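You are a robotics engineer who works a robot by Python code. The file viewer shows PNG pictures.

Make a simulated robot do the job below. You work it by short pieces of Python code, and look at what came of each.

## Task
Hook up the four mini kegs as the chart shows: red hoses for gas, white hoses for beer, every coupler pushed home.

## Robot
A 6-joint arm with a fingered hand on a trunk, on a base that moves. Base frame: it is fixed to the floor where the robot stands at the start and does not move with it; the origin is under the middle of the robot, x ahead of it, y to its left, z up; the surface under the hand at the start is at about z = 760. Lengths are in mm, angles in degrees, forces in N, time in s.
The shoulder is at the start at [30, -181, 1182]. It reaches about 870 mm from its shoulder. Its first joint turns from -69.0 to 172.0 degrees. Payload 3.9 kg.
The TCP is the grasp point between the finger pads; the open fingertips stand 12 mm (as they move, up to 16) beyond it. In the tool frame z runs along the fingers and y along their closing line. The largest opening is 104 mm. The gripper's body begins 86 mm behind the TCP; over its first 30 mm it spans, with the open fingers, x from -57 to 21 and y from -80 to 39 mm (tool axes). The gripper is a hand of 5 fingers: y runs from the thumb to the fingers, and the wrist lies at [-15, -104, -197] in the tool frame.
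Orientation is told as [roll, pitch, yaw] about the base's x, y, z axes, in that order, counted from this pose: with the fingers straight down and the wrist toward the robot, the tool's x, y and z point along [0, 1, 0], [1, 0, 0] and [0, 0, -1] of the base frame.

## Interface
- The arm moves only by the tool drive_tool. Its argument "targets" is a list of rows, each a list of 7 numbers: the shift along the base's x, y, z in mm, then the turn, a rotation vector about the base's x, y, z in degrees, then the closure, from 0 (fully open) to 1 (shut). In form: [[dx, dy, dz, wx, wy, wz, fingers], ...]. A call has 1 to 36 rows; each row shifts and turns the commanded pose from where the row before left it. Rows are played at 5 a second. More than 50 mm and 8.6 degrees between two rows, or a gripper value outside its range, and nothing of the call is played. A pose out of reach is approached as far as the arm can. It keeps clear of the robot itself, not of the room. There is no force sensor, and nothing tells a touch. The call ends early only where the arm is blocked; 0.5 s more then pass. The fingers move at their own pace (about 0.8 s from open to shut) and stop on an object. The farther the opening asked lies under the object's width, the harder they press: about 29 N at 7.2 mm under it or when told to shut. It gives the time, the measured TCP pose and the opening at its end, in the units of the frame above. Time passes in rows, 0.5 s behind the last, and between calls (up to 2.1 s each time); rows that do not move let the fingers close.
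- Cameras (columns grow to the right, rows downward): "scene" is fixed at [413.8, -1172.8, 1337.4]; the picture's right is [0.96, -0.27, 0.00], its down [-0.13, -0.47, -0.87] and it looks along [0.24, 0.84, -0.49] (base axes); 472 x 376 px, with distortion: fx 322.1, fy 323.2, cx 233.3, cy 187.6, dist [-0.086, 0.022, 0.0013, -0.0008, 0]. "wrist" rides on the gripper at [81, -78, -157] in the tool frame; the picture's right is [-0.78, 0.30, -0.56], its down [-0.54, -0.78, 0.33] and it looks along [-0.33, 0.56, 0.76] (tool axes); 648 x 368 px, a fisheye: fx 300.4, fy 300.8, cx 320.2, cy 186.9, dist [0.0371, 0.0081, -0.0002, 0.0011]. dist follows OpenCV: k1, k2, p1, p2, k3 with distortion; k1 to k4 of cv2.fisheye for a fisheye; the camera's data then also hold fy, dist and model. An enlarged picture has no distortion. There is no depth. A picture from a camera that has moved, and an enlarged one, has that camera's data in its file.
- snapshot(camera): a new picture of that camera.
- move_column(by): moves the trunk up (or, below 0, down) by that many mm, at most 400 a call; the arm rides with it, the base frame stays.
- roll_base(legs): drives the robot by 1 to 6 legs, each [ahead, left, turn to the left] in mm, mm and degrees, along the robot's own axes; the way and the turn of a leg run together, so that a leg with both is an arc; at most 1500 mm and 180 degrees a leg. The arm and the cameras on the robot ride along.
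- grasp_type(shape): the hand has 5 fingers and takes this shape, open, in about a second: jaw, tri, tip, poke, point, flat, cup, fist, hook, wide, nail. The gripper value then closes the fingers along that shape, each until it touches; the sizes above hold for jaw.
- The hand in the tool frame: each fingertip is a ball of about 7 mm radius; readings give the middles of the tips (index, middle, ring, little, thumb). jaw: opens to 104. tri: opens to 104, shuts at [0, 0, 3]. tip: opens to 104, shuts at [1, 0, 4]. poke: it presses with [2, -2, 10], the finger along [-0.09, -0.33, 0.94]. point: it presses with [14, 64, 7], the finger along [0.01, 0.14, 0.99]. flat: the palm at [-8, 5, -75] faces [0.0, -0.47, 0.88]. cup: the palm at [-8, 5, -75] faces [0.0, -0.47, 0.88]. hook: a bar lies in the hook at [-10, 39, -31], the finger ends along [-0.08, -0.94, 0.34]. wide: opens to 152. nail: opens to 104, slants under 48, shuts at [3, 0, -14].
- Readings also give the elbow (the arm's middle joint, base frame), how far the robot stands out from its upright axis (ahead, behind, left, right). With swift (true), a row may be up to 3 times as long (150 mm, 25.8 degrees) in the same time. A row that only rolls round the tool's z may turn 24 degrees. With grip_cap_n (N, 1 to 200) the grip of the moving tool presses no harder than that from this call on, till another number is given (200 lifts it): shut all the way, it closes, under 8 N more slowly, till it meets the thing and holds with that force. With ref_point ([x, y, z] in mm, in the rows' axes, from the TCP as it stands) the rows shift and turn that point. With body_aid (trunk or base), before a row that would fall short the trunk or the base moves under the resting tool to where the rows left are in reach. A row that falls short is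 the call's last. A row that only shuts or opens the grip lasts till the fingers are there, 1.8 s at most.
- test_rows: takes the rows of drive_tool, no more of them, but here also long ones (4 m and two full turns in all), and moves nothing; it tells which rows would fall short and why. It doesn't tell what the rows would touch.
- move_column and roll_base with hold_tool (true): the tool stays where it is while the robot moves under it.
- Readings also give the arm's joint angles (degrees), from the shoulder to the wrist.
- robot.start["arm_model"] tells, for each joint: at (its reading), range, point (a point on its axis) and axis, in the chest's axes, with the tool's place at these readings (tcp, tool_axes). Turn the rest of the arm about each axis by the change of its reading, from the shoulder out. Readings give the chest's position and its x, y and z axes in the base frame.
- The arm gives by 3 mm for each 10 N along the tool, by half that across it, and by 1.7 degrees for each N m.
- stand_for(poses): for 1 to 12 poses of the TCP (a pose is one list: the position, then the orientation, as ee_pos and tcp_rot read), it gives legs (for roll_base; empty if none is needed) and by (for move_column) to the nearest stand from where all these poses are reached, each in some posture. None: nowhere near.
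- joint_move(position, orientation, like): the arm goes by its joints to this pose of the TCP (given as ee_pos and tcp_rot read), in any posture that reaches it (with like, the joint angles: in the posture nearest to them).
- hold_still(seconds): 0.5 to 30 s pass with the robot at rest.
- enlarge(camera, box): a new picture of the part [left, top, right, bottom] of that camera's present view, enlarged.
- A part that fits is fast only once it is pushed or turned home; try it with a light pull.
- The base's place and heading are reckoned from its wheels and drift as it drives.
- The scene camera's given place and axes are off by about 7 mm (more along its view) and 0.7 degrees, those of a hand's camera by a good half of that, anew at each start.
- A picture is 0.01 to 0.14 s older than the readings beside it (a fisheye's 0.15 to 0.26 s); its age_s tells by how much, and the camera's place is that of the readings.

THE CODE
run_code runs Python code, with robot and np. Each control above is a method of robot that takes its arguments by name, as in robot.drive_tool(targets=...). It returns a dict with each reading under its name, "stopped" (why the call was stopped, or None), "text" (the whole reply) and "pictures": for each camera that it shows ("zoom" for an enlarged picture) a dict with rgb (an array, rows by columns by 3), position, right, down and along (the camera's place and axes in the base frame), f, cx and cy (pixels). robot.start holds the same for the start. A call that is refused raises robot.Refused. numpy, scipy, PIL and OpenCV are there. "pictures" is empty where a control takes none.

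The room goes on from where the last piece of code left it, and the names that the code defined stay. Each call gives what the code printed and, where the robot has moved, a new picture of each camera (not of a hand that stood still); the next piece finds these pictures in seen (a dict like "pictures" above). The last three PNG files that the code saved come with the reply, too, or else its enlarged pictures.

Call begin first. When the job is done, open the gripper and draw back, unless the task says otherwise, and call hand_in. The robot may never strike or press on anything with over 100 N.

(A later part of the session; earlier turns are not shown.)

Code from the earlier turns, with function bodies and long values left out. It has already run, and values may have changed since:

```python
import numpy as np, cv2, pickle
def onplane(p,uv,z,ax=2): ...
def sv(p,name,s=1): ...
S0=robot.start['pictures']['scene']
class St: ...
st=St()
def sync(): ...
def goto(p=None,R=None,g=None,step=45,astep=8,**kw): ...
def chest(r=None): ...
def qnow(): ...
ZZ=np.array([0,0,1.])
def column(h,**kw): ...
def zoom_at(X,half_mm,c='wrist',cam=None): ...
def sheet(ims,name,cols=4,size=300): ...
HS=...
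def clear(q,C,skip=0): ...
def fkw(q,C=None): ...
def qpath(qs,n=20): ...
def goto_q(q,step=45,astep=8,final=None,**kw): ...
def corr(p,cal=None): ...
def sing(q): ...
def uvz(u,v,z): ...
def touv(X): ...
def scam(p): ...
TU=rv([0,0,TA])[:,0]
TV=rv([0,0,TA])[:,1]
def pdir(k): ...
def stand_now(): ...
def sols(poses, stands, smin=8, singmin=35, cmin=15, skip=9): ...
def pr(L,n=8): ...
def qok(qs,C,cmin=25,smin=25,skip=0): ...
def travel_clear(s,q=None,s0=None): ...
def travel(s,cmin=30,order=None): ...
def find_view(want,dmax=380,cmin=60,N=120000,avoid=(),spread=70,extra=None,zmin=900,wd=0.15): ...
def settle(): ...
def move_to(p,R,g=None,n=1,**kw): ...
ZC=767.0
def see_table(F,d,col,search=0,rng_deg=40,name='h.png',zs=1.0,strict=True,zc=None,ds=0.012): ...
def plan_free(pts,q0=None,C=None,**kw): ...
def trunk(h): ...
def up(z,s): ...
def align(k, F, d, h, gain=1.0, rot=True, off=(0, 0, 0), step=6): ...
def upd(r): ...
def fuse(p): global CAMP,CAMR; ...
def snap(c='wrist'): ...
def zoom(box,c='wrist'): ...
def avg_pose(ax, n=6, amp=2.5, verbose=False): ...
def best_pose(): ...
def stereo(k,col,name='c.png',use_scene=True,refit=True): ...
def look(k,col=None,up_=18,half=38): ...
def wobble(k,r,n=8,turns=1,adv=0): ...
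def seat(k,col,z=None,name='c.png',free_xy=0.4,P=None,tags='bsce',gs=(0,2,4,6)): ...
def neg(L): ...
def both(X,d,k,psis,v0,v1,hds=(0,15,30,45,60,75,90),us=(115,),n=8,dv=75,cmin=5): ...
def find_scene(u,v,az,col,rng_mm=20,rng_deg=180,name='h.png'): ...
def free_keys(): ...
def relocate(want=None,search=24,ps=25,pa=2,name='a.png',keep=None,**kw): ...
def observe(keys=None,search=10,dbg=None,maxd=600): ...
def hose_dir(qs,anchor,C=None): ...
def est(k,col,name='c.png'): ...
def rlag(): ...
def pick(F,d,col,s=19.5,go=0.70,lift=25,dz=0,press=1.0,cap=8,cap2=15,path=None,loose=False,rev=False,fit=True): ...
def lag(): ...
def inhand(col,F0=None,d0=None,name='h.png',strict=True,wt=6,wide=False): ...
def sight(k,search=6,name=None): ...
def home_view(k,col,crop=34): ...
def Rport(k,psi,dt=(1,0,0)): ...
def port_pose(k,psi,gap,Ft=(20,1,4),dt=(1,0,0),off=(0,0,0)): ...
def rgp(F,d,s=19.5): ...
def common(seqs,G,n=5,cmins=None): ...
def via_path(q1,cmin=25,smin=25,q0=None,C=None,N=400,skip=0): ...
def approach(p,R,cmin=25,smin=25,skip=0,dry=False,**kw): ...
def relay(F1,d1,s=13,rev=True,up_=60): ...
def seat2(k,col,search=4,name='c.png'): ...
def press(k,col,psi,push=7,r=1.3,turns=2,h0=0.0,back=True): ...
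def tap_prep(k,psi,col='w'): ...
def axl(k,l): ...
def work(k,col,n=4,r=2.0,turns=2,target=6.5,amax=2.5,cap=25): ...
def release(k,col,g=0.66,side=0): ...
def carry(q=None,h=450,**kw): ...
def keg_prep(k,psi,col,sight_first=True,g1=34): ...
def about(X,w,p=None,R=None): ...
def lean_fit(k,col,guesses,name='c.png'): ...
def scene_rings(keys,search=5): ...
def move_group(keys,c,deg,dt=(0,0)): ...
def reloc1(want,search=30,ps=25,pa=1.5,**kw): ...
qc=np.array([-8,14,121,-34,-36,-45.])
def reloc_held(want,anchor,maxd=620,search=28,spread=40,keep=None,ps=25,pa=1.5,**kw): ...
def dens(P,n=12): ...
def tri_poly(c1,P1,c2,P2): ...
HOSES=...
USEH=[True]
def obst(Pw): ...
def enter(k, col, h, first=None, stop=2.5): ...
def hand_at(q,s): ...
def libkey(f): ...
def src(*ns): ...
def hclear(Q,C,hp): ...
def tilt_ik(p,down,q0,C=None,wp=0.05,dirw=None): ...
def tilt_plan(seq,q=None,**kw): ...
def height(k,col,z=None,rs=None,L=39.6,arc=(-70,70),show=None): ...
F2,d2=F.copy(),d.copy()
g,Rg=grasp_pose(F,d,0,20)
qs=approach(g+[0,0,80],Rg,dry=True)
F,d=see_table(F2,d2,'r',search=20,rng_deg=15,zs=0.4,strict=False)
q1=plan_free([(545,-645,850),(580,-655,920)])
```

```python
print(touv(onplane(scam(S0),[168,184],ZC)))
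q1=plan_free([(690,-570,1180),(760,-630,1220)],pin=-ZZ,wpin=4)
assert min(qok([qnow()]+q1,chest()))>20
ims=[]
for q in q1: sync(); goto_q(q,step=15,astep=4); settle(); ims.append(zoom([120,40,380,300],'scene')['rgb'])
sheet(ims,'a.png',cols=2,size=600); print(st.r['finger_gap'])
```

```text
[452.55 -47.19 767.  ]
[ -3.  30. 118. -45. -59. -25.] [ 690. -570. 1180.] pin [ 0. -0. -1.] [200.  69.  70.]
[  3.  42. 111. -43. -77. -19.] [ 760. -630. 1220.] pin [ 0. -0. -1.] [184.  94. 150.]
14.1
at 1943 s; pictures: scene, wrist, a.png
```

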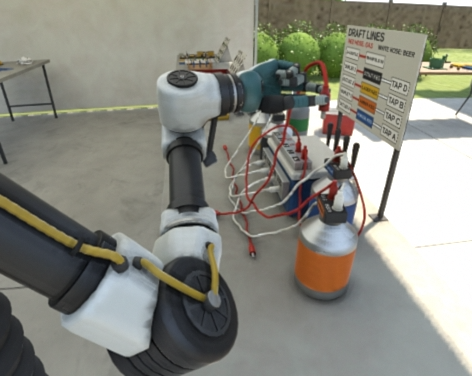

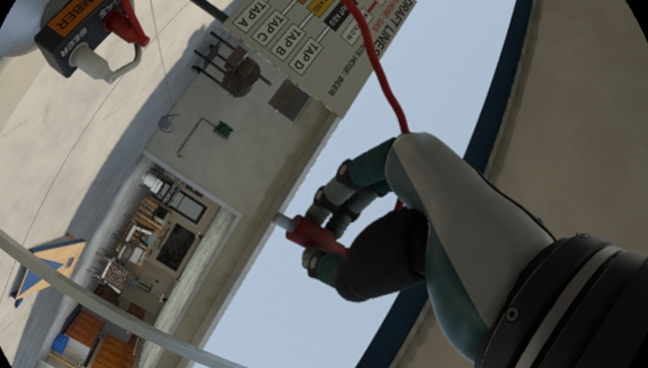

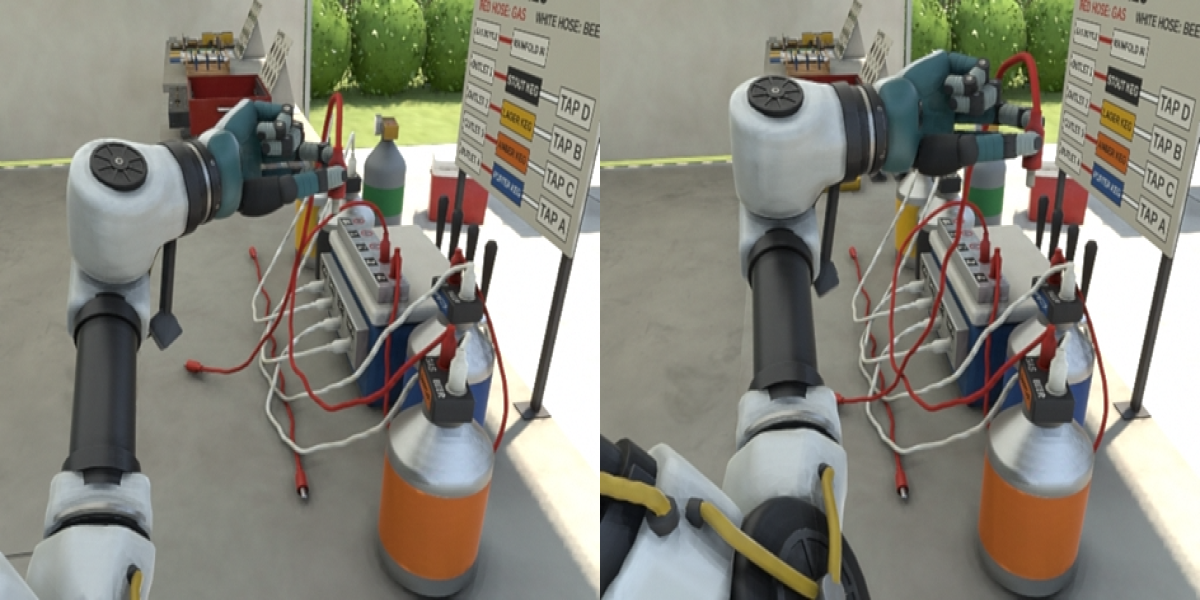

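```python
q1=plan_free([(700,-470,1240)],pin=-ZZ,wpin=4)
assert min(qok([qnow()]+q1,chest()))>20
ims=[]
for q in q1: sync(); goto_q(q,step=15,astep=4)
for s in [(115,-700,82),(115,-520,88)]:
    travel(s); print(touv(st.p).round(),st.r['finger_gap']); ims.append(zoom([100,20,400,330],'scene')['rgb'])
sheet(ims,'a.png',cols=2,size=600)
```

```text
[ 17.  25. 112. -26. -53. -47.] [ 700. -470. 1240.] pin [-0.  0. -1.] [185.  94. 145.]
stand [ 114. -698.   82.  439.] turn_first 234
[ 656. -238. 1236.] 14.1
stand [ 110. -518.   88.  439.] turn_first 234
[ 608.   -5. 1236.] 14.3
at 1953 s; pictures: scene, wrist, a.png
```

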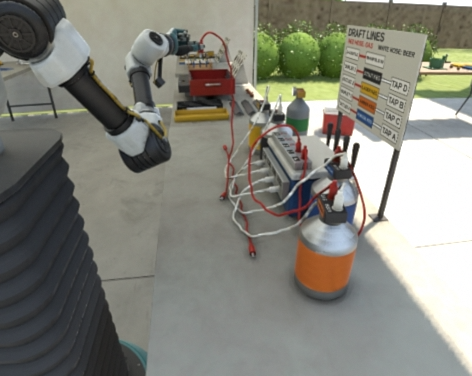

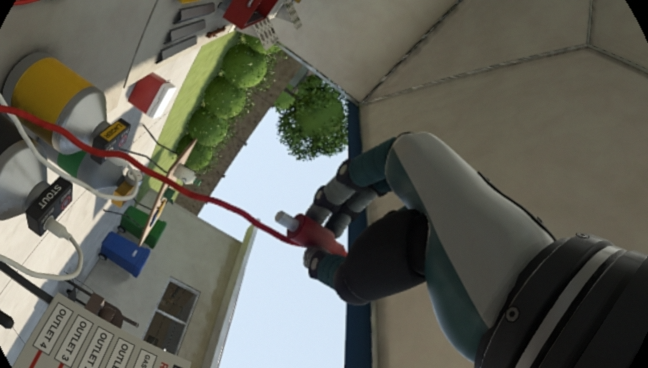

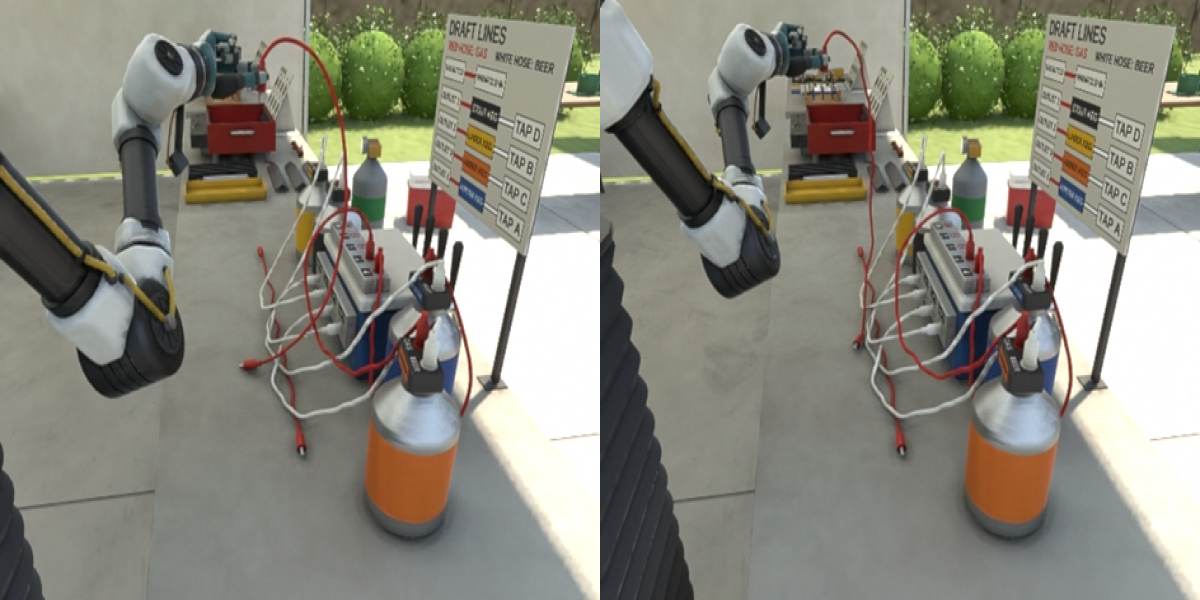

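```python
ims=[]
for s in [(-20,-450,88),(-10,-230,88)]:
    travel(s); print(touv(st.p).round(),st.r['finger_gap']); ims.append(zoom([100,10,340,260],'scene')['rgb'])
sheet(ims,'a.png',cols=2,size=600)
```

```text
stand [ -17. -454.   87.  439.] move_first 234
[ 472.   63. 1236.] 14.6
stand [ -11. -227.   88.  439.] turn_first 254
[ 478.  286. 1238.] 13.8
at 1959 s; pictures: scene, wrist, a.png
```

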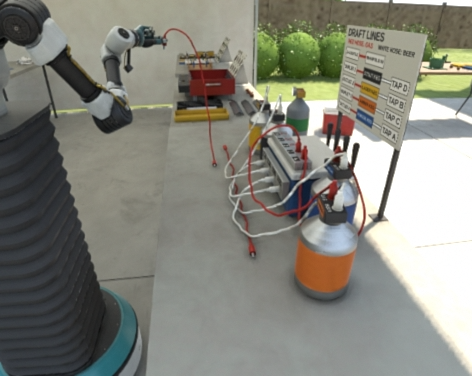

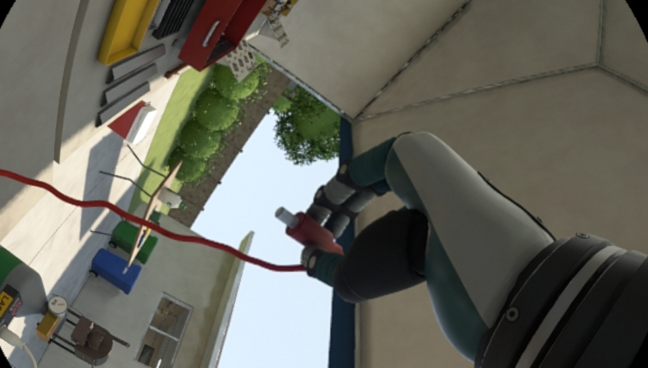

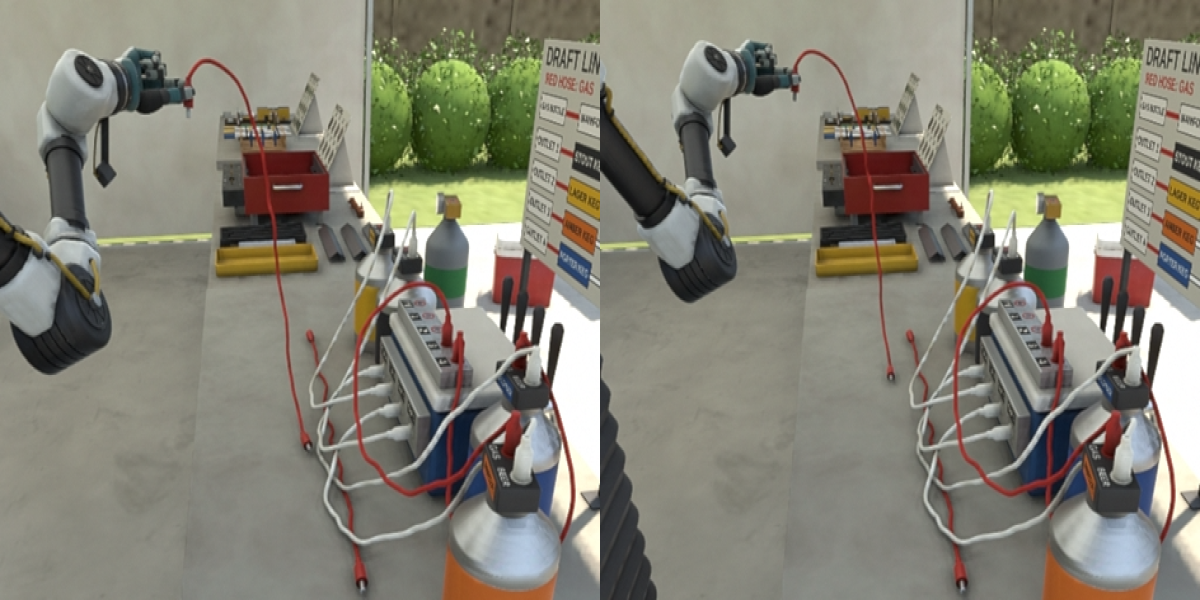

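```python
ims=[]
for s in [(-130,-130,88)]:
    travel(s); print(touv(st.p).round(),st.r['finger_gap']); ims.append(zoom([100,10,340,260],'scene')['rgb'])
column(330); ims.append(zoom([100,10,340,260],'scene')['rgb'])
for s in [(-50,-420,80)]:
    travel(s); print(touv(st.p).round(),st.r['finger_gap']); ims.append(zoom([100,10,340,260],'scene')['rgb'])
sheet(ims,'a.png',cols=3,size=500)
```

```text
stand [-130. -131.   88.  439.] turn_first 254
[ 361.  383. 1237.] 15.2
stand [ -47. -422.   80.  331.] turn_first 166
[ 506.   22. 1128.] 15.2
at 1968 s; pictures: scene, wrist, a.png
```

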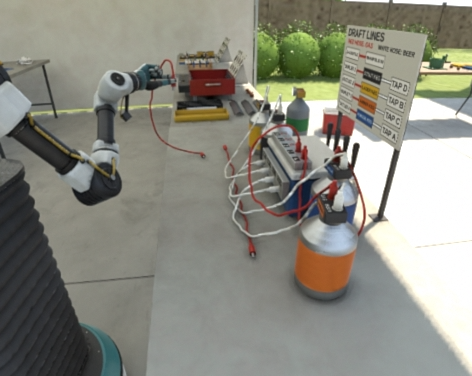

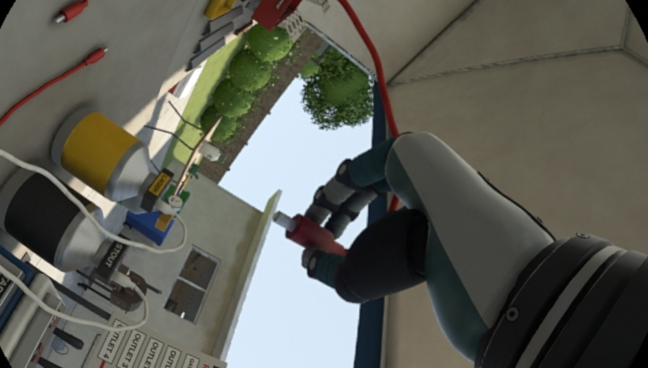

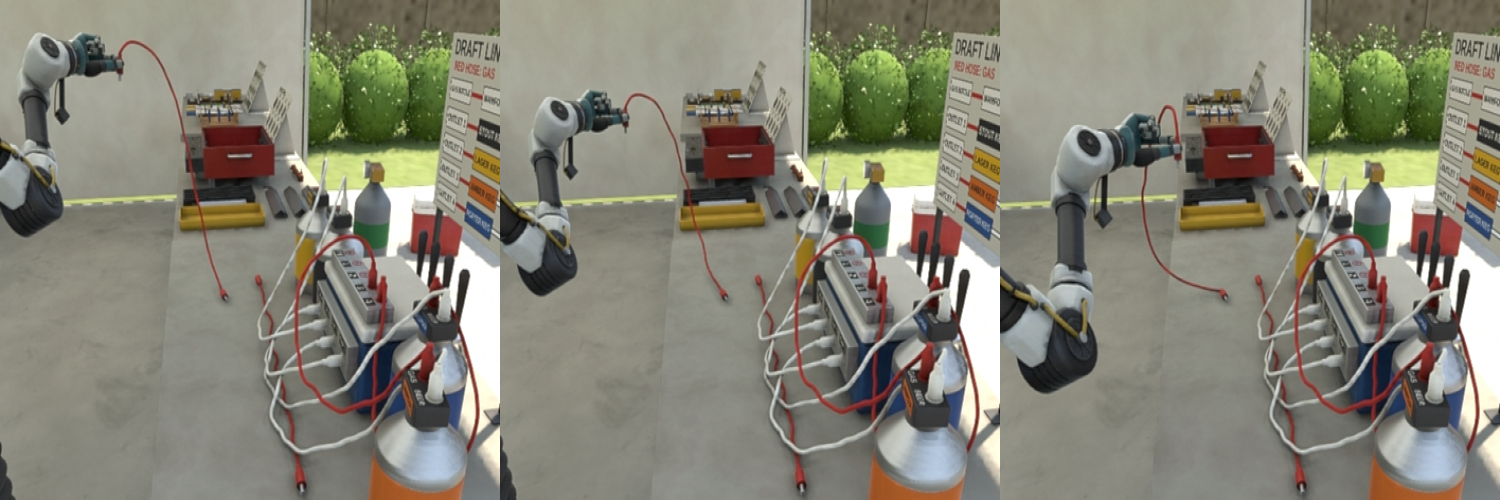

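```python
column(380); print(travel_clear((115,-430,72))); travel((115,-430,72)); print(touv(st.p).round(),st.r['finger_gap'],qnow().round())
for want in (['IN','M1','M2'],['IN','M1','SG']):
    for sp in (25,35,45):
        q=find_view(want,dmax=420,spread=sp,zmin=1030,wd=0.05)
        if q is not None:
            P,R=fkw(q); print(want,sp,q.round().tolist(),touv(P).round(),(R.T@np.array([TU,TV,ZZ]).T).round(1).tolist())
```

```text
{'turn_first': np.float64(175.5952497105983), 'move_first': np.float64(175.59524971059818)}
stand [ 114. -431.   72.  379.] turn_first 176
[ 726.  -70. 1177.] 15.3 [ 17.  26. 113. -25. -54. -47.]
['IN', 'M1', 'M2'] 25 [19.0, 30.0, 108.0, -29.0, -63.0, -45.0] [ 763. -105. 1172.] [[-0.0, -0.1, -1.0], [0.1, 1.0, -0.1], [1.0, -0.1, -0.0]]
['IN', 'M1', 'M2'] 35 [18.0, 32.0, 111.0, -31.0, -67.0, -50.0] [ 762. -128. 1196.] [[0.0, -0.2, -1.0], [0.2, 1.0, -0.2], [1.0, -0.2, 0.1]]
['IN', 'M1', 'M2'] 45 [15.0, 31.0, 114.0, -27.0, -64.0, -56.0] [ 747. -117. 1183.] [[0.1, -0.3, -1.0], [0.1, 1.0, -0.2], [1.0, -0.1, 0.1]]
['IN', 'M1', 'SG'] 25 [28.0, 31.0, 106.0, -20.0, -65.0, -13.0] [ 770.  -70. 1202.] [[-0.4, 0.5, -0.8], [0.2, 0.9, 0.4], [0.9, 0.0, -0.4]]
['IN', 'M1', 'SG'] 35 [31.0, 34.0, 102.0, -12.0, -64.0, -24.0] [ 793.  -63. 1202.] [[-0.4, 0.3, -0.9], [0.1, 1.0, 0.3], [0.9, 0.0, -0.4]]
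['IN', 'M1', 'SG'] 45 [29.0, 36.0, 104.0, -5.0, -66.0, -24.0] [ 785.  -63. 1183.] [[-0.5, 0.3, -0.8], [0.1, 1.0, 0.2], [0.9, 0.0, -0.5]]
at 1974 s; pictures: scene, wrist
```

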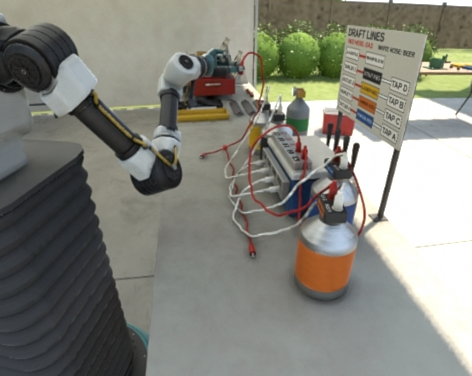

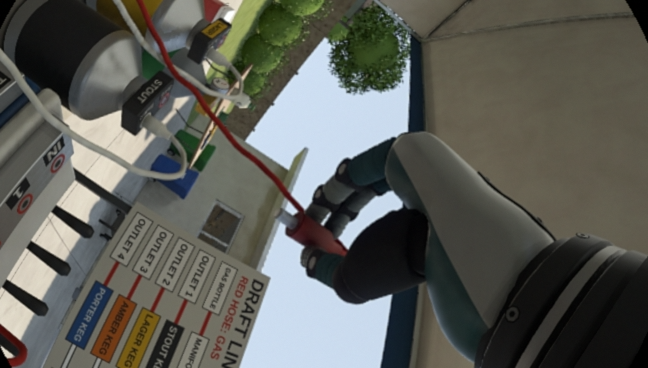

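```python
sync(); goto_q(np.array([18,32,111,-31,-67,-50.]),step=20,astep=4); relocate(search=28)
cA=corr(snap()); zA=corr(zoom_at(uvz(820,-120,980),190,cam=cA)); sv(zA['rgb'],'b.png'); zS=scam(zoom([215,60,335,230],'scene')); sv(cv2.resize(zS['rgb'],None,fx=2,fy=2,interpolation=cv2.INTER_CUBIC),'c.png'); print(zS['rgb'].shape, stand_now())
```

```text
loc [['IN', 'M1', 'M2']] shift [ 4.5  -2.58  0.  ] dyaw -0.23 maxres 0.6
(376, 472, 3) (np.float64(110.36862044396273), np.float64(-432.6891429595766), np.float64(72.36857608628762), 379.0)
at 1978 s; pictures: scene, wrist, a.png, b.png, c.png
```

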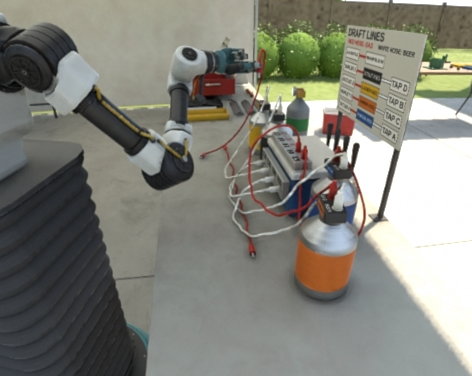

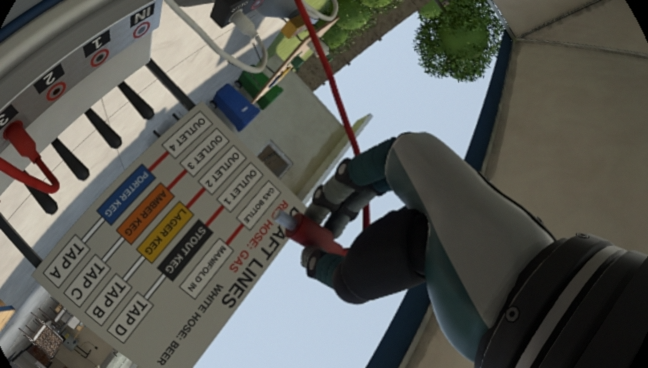

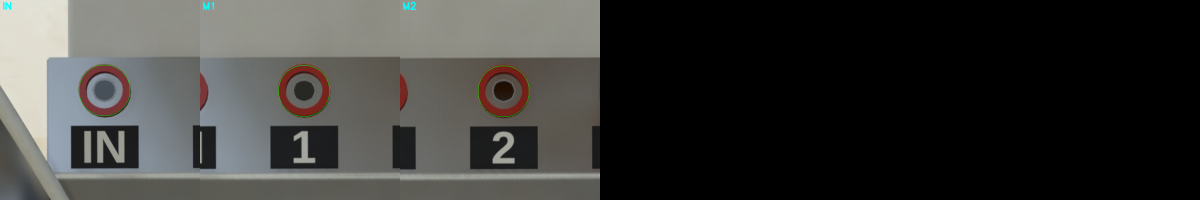

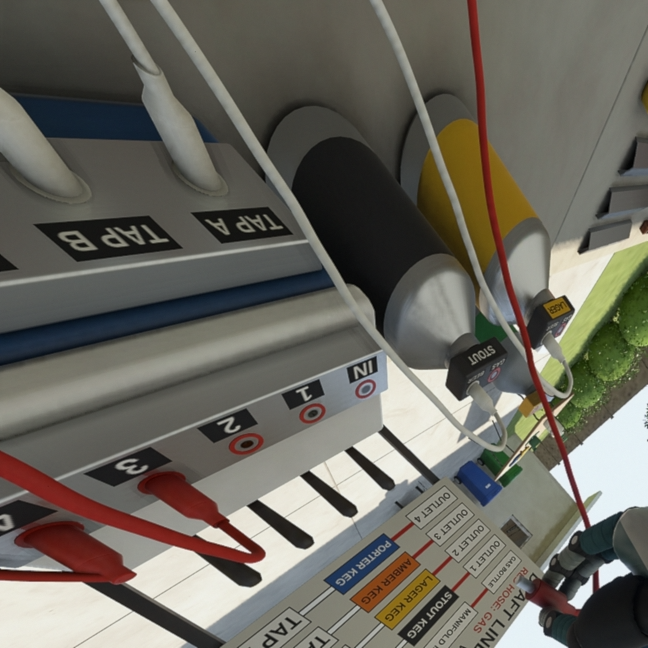

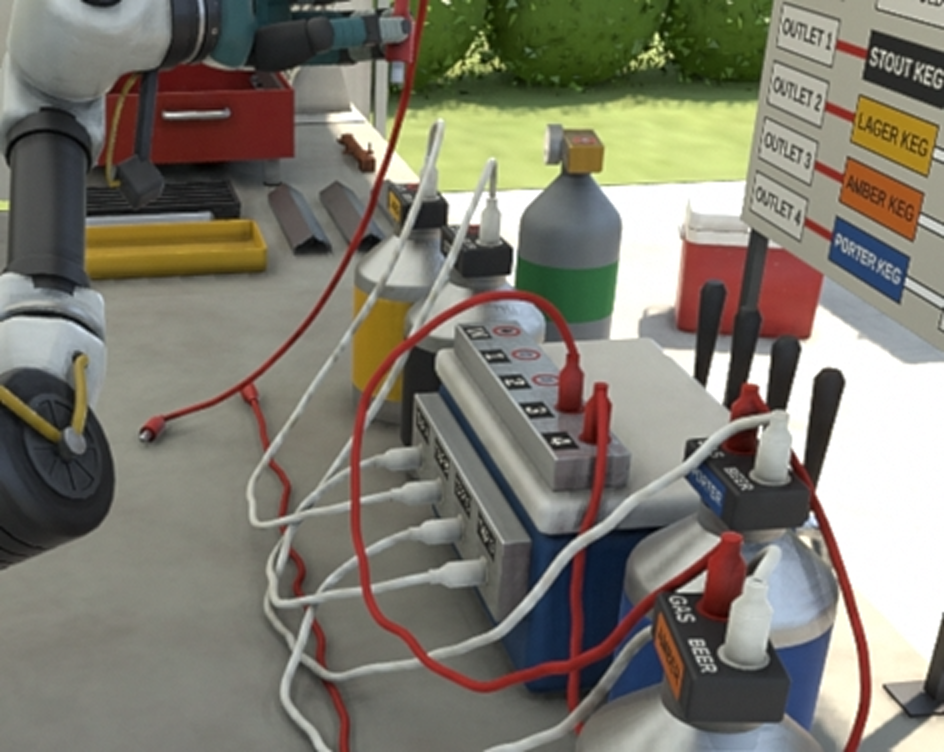

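```python
inhand('r',name=None)
H=np.array(HOSES['w2']); print(H[::2].round().tolist())
HW=np.array([uvz(*p) for p in H])
for psi in (-20,-10,0,10,20):
    row=[]
    for dv in (-70,-45,-20,0):
        p,R=port_pose('IN',psi,25,st.Ft,st.dt,off=dv*TV); X=p+HS[:,:3]@R.T
        D=np.linalg.norm(X[:,None]-HW[None],axis=2).min(1)-HS[:,3]; row.append((round(D.min()),int(D.argmin())))
    print(psi,row,end=' ')
    L=neg(sols([port_pose('IN',psi,g_,st.Ft,st.dt,off=o*TV) for g_,o in ((130,-50),(30,-50),(0,0))],[(*stand_now()[:3],h) for h in (200,250,300,379)],cmin=-90)); pr(L,1)
print(HS.round())
```

```text
inhand F [20.36  1.64  4.2 ] tip [33.82  1.09  3.37] tilt -3.6 yaw -2.3 (93, 74, 0.071) gap 15.3
[[894.0, 53.0, 1026.0], [888.0, 51.0, 1044.0], [883.0, 39.0, 1057.0], [880.0, 19.0, 1067.0], [871.0, 3.0, 1064.0], [859.0, -14.0, 1053.0], [844.0, -30.0, 1036.0], [825.0, -45.0, 1007.0], [808.0, -55.0, 979.0], [791.0, -61.0, 953.0], [777.0, -60.0, 924.0], [761.0, -59.0, 895.0], [744.0, -60.0, 865.0]]
-20 [(-3, 11), (-17, 11), (-11, 11), (-14, 9)] 37 (110, -433, 72, 200) [ 41.  43.  94. -31. -61. -37.] [ 37.  32.  77. -53. -48. -17.] -5
-10 [(12, 11), (-6, 11), (-11, 11), (-12, 9)] 32 (110, -433, 72, 250) [ 25.  49.  94. -27. -50. -25.] [ 27.  34.  73. -57. -35.  -4.] -5
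0 [(26, 6), (4, 7), (-6, 11), (-6, 11)] 19 (110, -433, 72, 300) [ 11.  55.  91. -32. -36.  -7.] [ 20.  38.  65. -76. -22.  23.] -9
10 [(33, 6), (10, 6), (-6, 7), (-6, 11)] 15 (110, -433, 72, 379) [  2.  57.  76. -70. -17.  37.] [  18.   42.   51. -140.  -16.   91.] -12
20 [(44, 6), (19, 6), (-3, 6), (0, 11)] [[   8.   18.    2.    9.]
 [  -8.   18.    2.    9.]
 [   0.  -18.    2.    9.]
 [   8.   35.  -20.   11.]
 [  -8.   35.  -20.   11.]
 [   0.  -30.  -25.   12.]
 [   8.   45.  -50.   12.]
 [  -8.   45.  -50.   12.]
 [   0.  -38.  -60.   20.]
 [ -35.   15.  -50.   22.]
 [ -30.   -5.  -55.   18.]
 [ -15.   20.  -90.   40.]
 [ -15.  -35. -105.   42.]
 [ -15.  -62. -140.   48.]
 [ -15. -104. -197.   55.]
 [  87.  -88. -171.   25.]
 [  45.  -75. -155.   25.]]
at 1978 s; pictures: 2998_zoom.png
```

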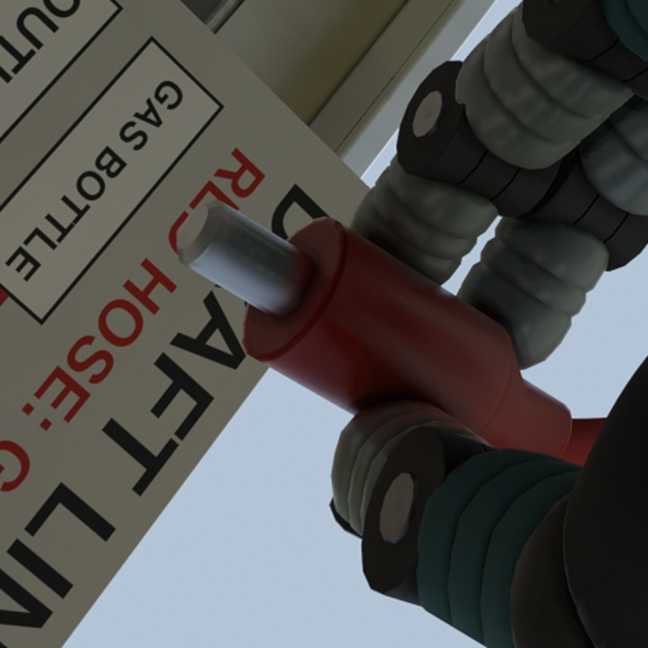

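```python
k='IN'; PS=-10; USEH[0]=False
p,R=port_pose(k,PS,150,st.Ft,st.dt,off=-62*TV-60*TU); approach(p,R,step=20,astep=4); trunk(250)
move_to(*port_pose(k,PS,110,st.Ft,st.dt,off=-62*TV),step=12); settle(); f,im=sight(k); print(f and {a:f[a] for a in ('rms','n','rad')})
move_to(*port_pose(k,PS,36,st.Ft,st.dt,off=-62*TV),step=10); ims=[zoom([215,60,335,230],'scene')['rgb']]
move_to(*port_pose(k,PS,34,st.Ft,st.dt),step=6); avg_pose(ZZ,6); settle(); ims.append(zoom([215,60,335,230],'scene')['rgb'])
F,d=stereo(k,'r',name='c1.png'); sheet(ims,'a.png',cols=2,size=600)
```

```text
IN ring at [2.14 0.98 0.  ] across ray [ 0.26 -0.27  0.39] rad 11.47 rms 0.09 81 0.55
{'rms': np.float64(0.0894101527833513), 'n': 81, 'rad': np.float64(11.465370694218622)}
inhand F [20.18  0.21  4.58] tip [33.63 -0.78  3.91] tilt -2.9 yaw -4.2 (92, 75, 0.054) gap 12.8
scene fit (62, 47, 0.083) views 57 depth change -2.5 scene lateral 1.88
  tip [-2.69 -3.62 20.31] face [-2.43 -3.13 33.5 ] axis off [-2.1   1.11  0.  ] Ft [21.   -0.83  2.49] dt [ 0.99 -0.08 -0.07]
at 1994 s; pictures: scene, wrist, c1.png, a.png
```

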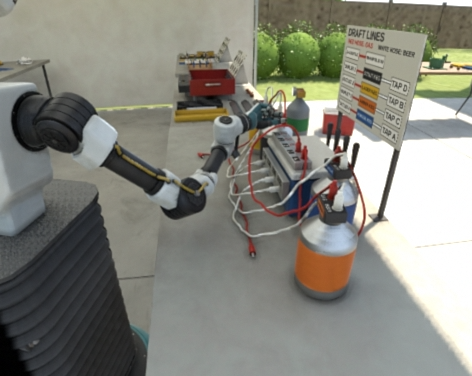

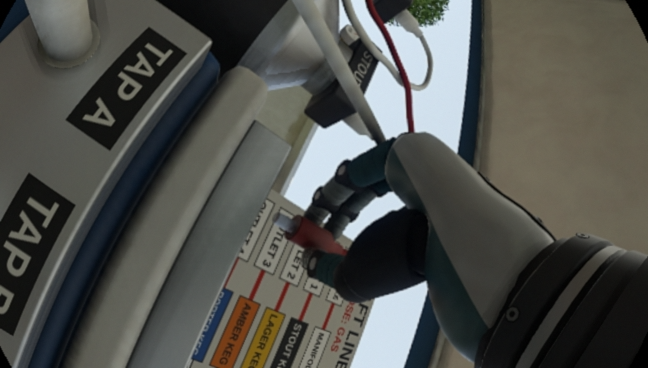

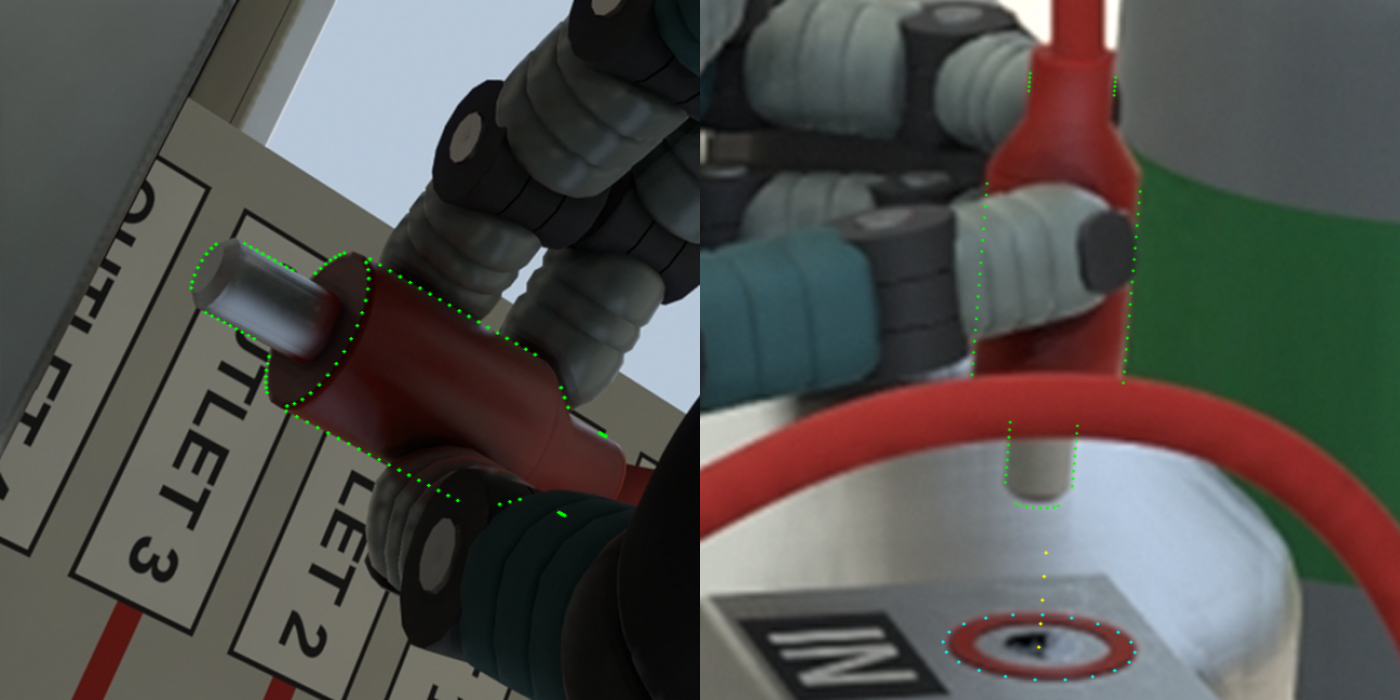

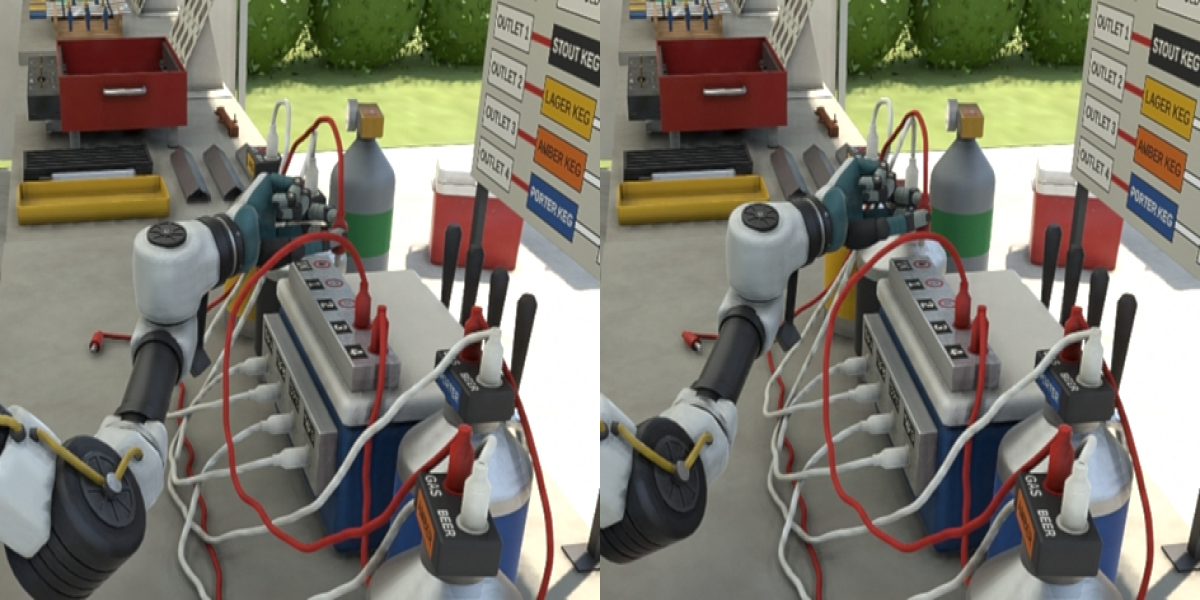

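```python
align(k,F,d,11,gain=.9); F,d=stereo(k,'r',name='c1.png'); align(k,F,d,2.8,gain=.8); snap(); F,d=est(k,'r')
```

```text
inhand F [19.73  0.13  4.34] tip [33.11 -1.13  3.06] tilt -5.5 yaw -5.3 (77, 66, 0.025) gap 12.8
scene fit (60, 50, 0.074) views 57 depth change -2.1 scene lateral 1.58
  tip [-0.26 -0.34 11.63] face [-0.23 -0.36 24.83] axis off [0.06 0.14 0.  ] Ft [20.42 -0.75  2.58] dt [ 0.99 -0.08 -0.08]
model tip [-0.05 -0.07  2.8 ] scene tip [ 0.2  -0.48  1.9 ] (61, 42, 0.099) lag [ 0.59 -0.2  -0.36]
at 1997 s; pictures: scene, wrist, c1.png, c.png
```

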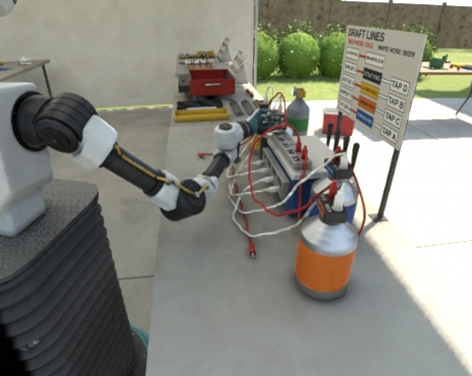

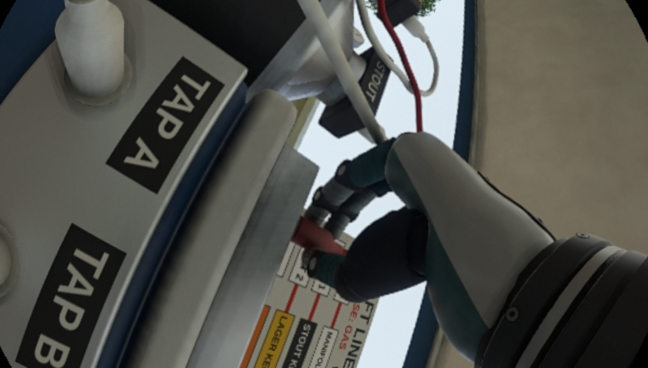

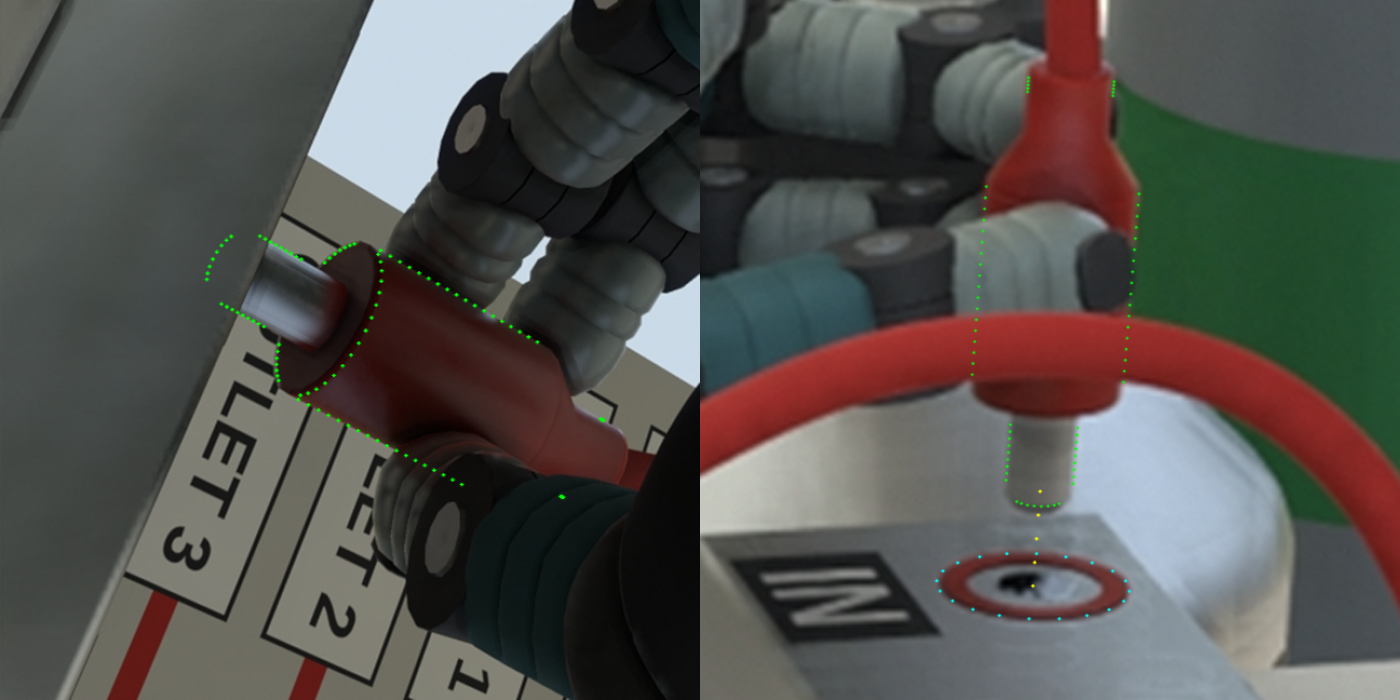

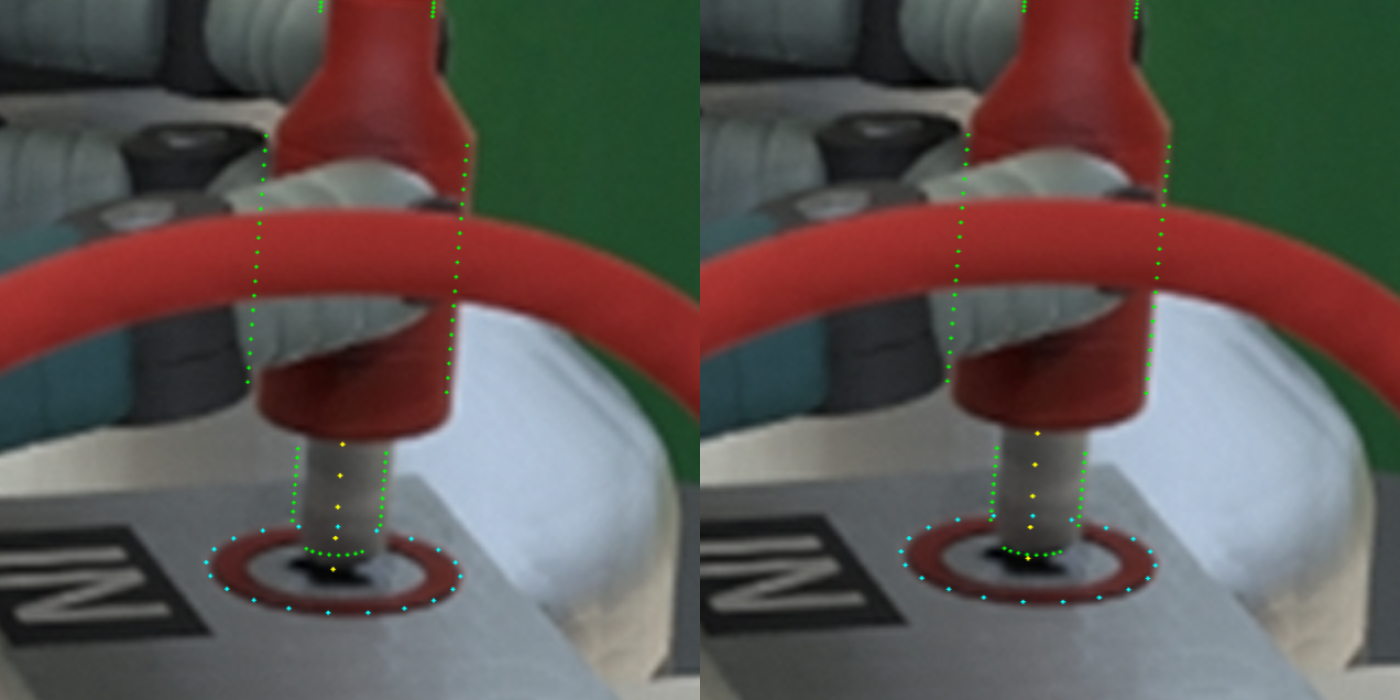

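```python
goto(st.cp-0.5*TU+0.15*TV)
ims=enter(k,'r',2.2)
if st.ok: ims+=work(k,'r',n=7,r=1.7,turns=1,target=6.4)
sheet(ims,'a.png',cols=4,size=350)
```

```text
in 0.7 [-0.03  0.12 -0.26] 12.8
in 3.2 [-0.98  0.9  -0.4 ] 12.8
in 5.7 [-0.86  0.04  1.31] 12.8
in 8.2 [ 0.2  -0.88  0.81] 12.8
adv 2.5 [-0.27  0.22  2.32] [-0.   -0.04 -0.01] 10.3
adv 2.5 [-0.15  0.77  3.49] [ 0.01 -0.08 -0.  ] 10.3
adv 2.5 [-0.14 -0.26  5.51] [ 0.   -0.19  0.05] 10.3
adv 0.9 [-0.62  0.1   5.89] [ 0.08 -0.26  0.07] 10.2
adv 0.5 [-0.03 -0.27  4.71] [ 0.09 -0.34 -0.06] 10.2
adv 1.7 [-0.89  0.81  4.74] [ 0.08 -0.36  0.06] 10.2
adv 1.7 [ 0.44 -0.27  4.58] [ 0.04 -0.17 -0.06] 10.1
at 2016 s; pictures: scene, wrist, a.png
```

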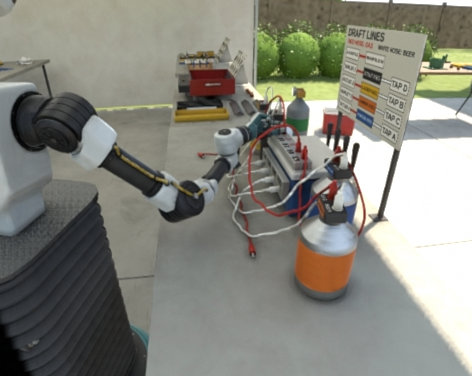

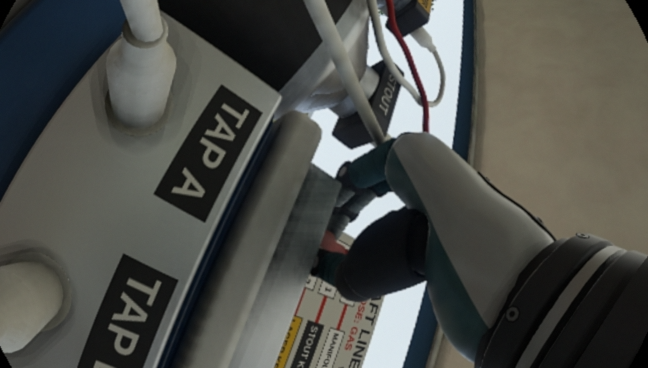

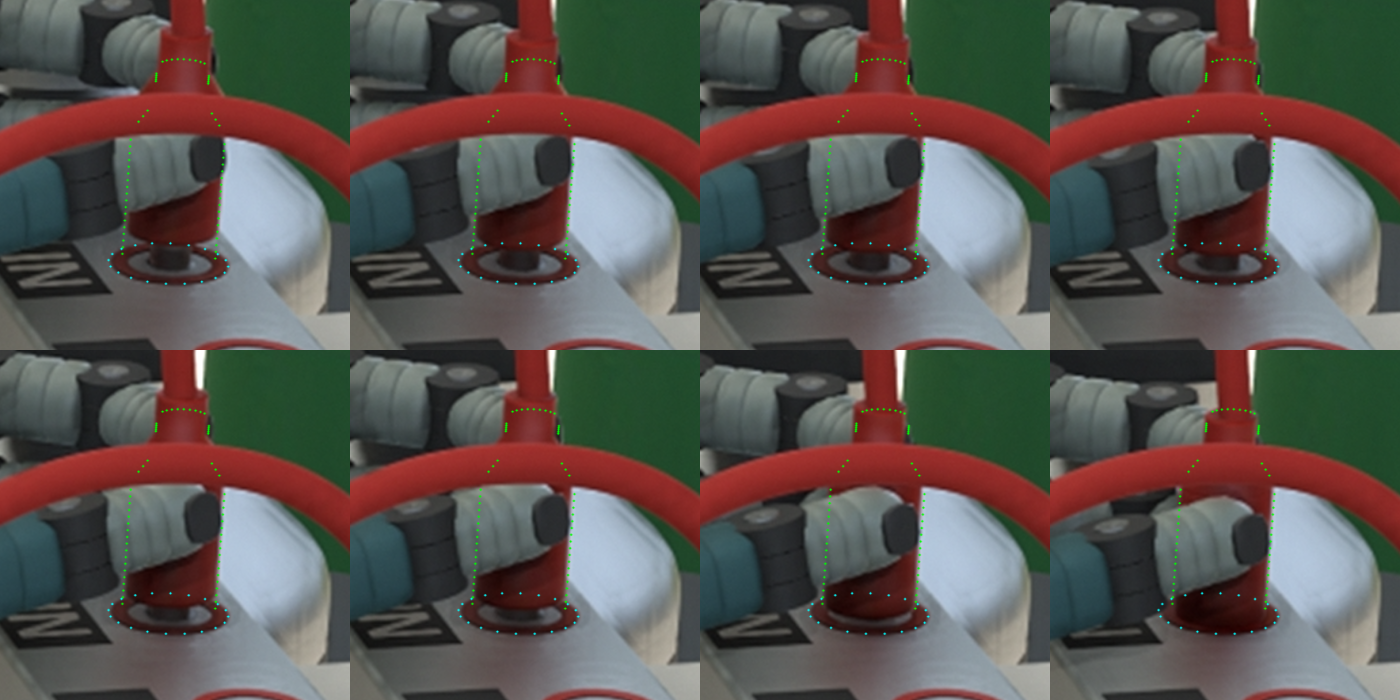

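```python
ims=work(k,'r',n=1,r=1.2,turns=1,target=6.2)
d=pdir(k); l=lag(); goto(st.cp-max(0,axl(k,l))*d); goto(g=0.70); settle()
goto(st.cp-32*st.R[:,2]-6*d,step=6); goto(st.cp-20*st.R[:,2]-40*TV-25*d,step=10); goto(st.cp-50*st.R[:,2]-25*TV-40*d,step=15); settle()
seat2(k,'r'); ims.append(height(k,'r')); ims.append(zoom([180,60,340,230],'scene')['rgb']); sheet(ims,'a.png',cols=3,size=500)
```

```text
adv 1.6 [0.36 0.2  5.97] [ 0.22 -0.3   0.04] 10.1
ring [-0.02 -0.62  0.  ] 50 0.033
IN face [0.01 0.   0.38] lean [-0.18  0.07  0.  ] (53, 35, 0.148)
IN top 0.34 side -0.05 50 20 0.028
at 2027 s; pictures: scene, wrist, c.png, a.png
```

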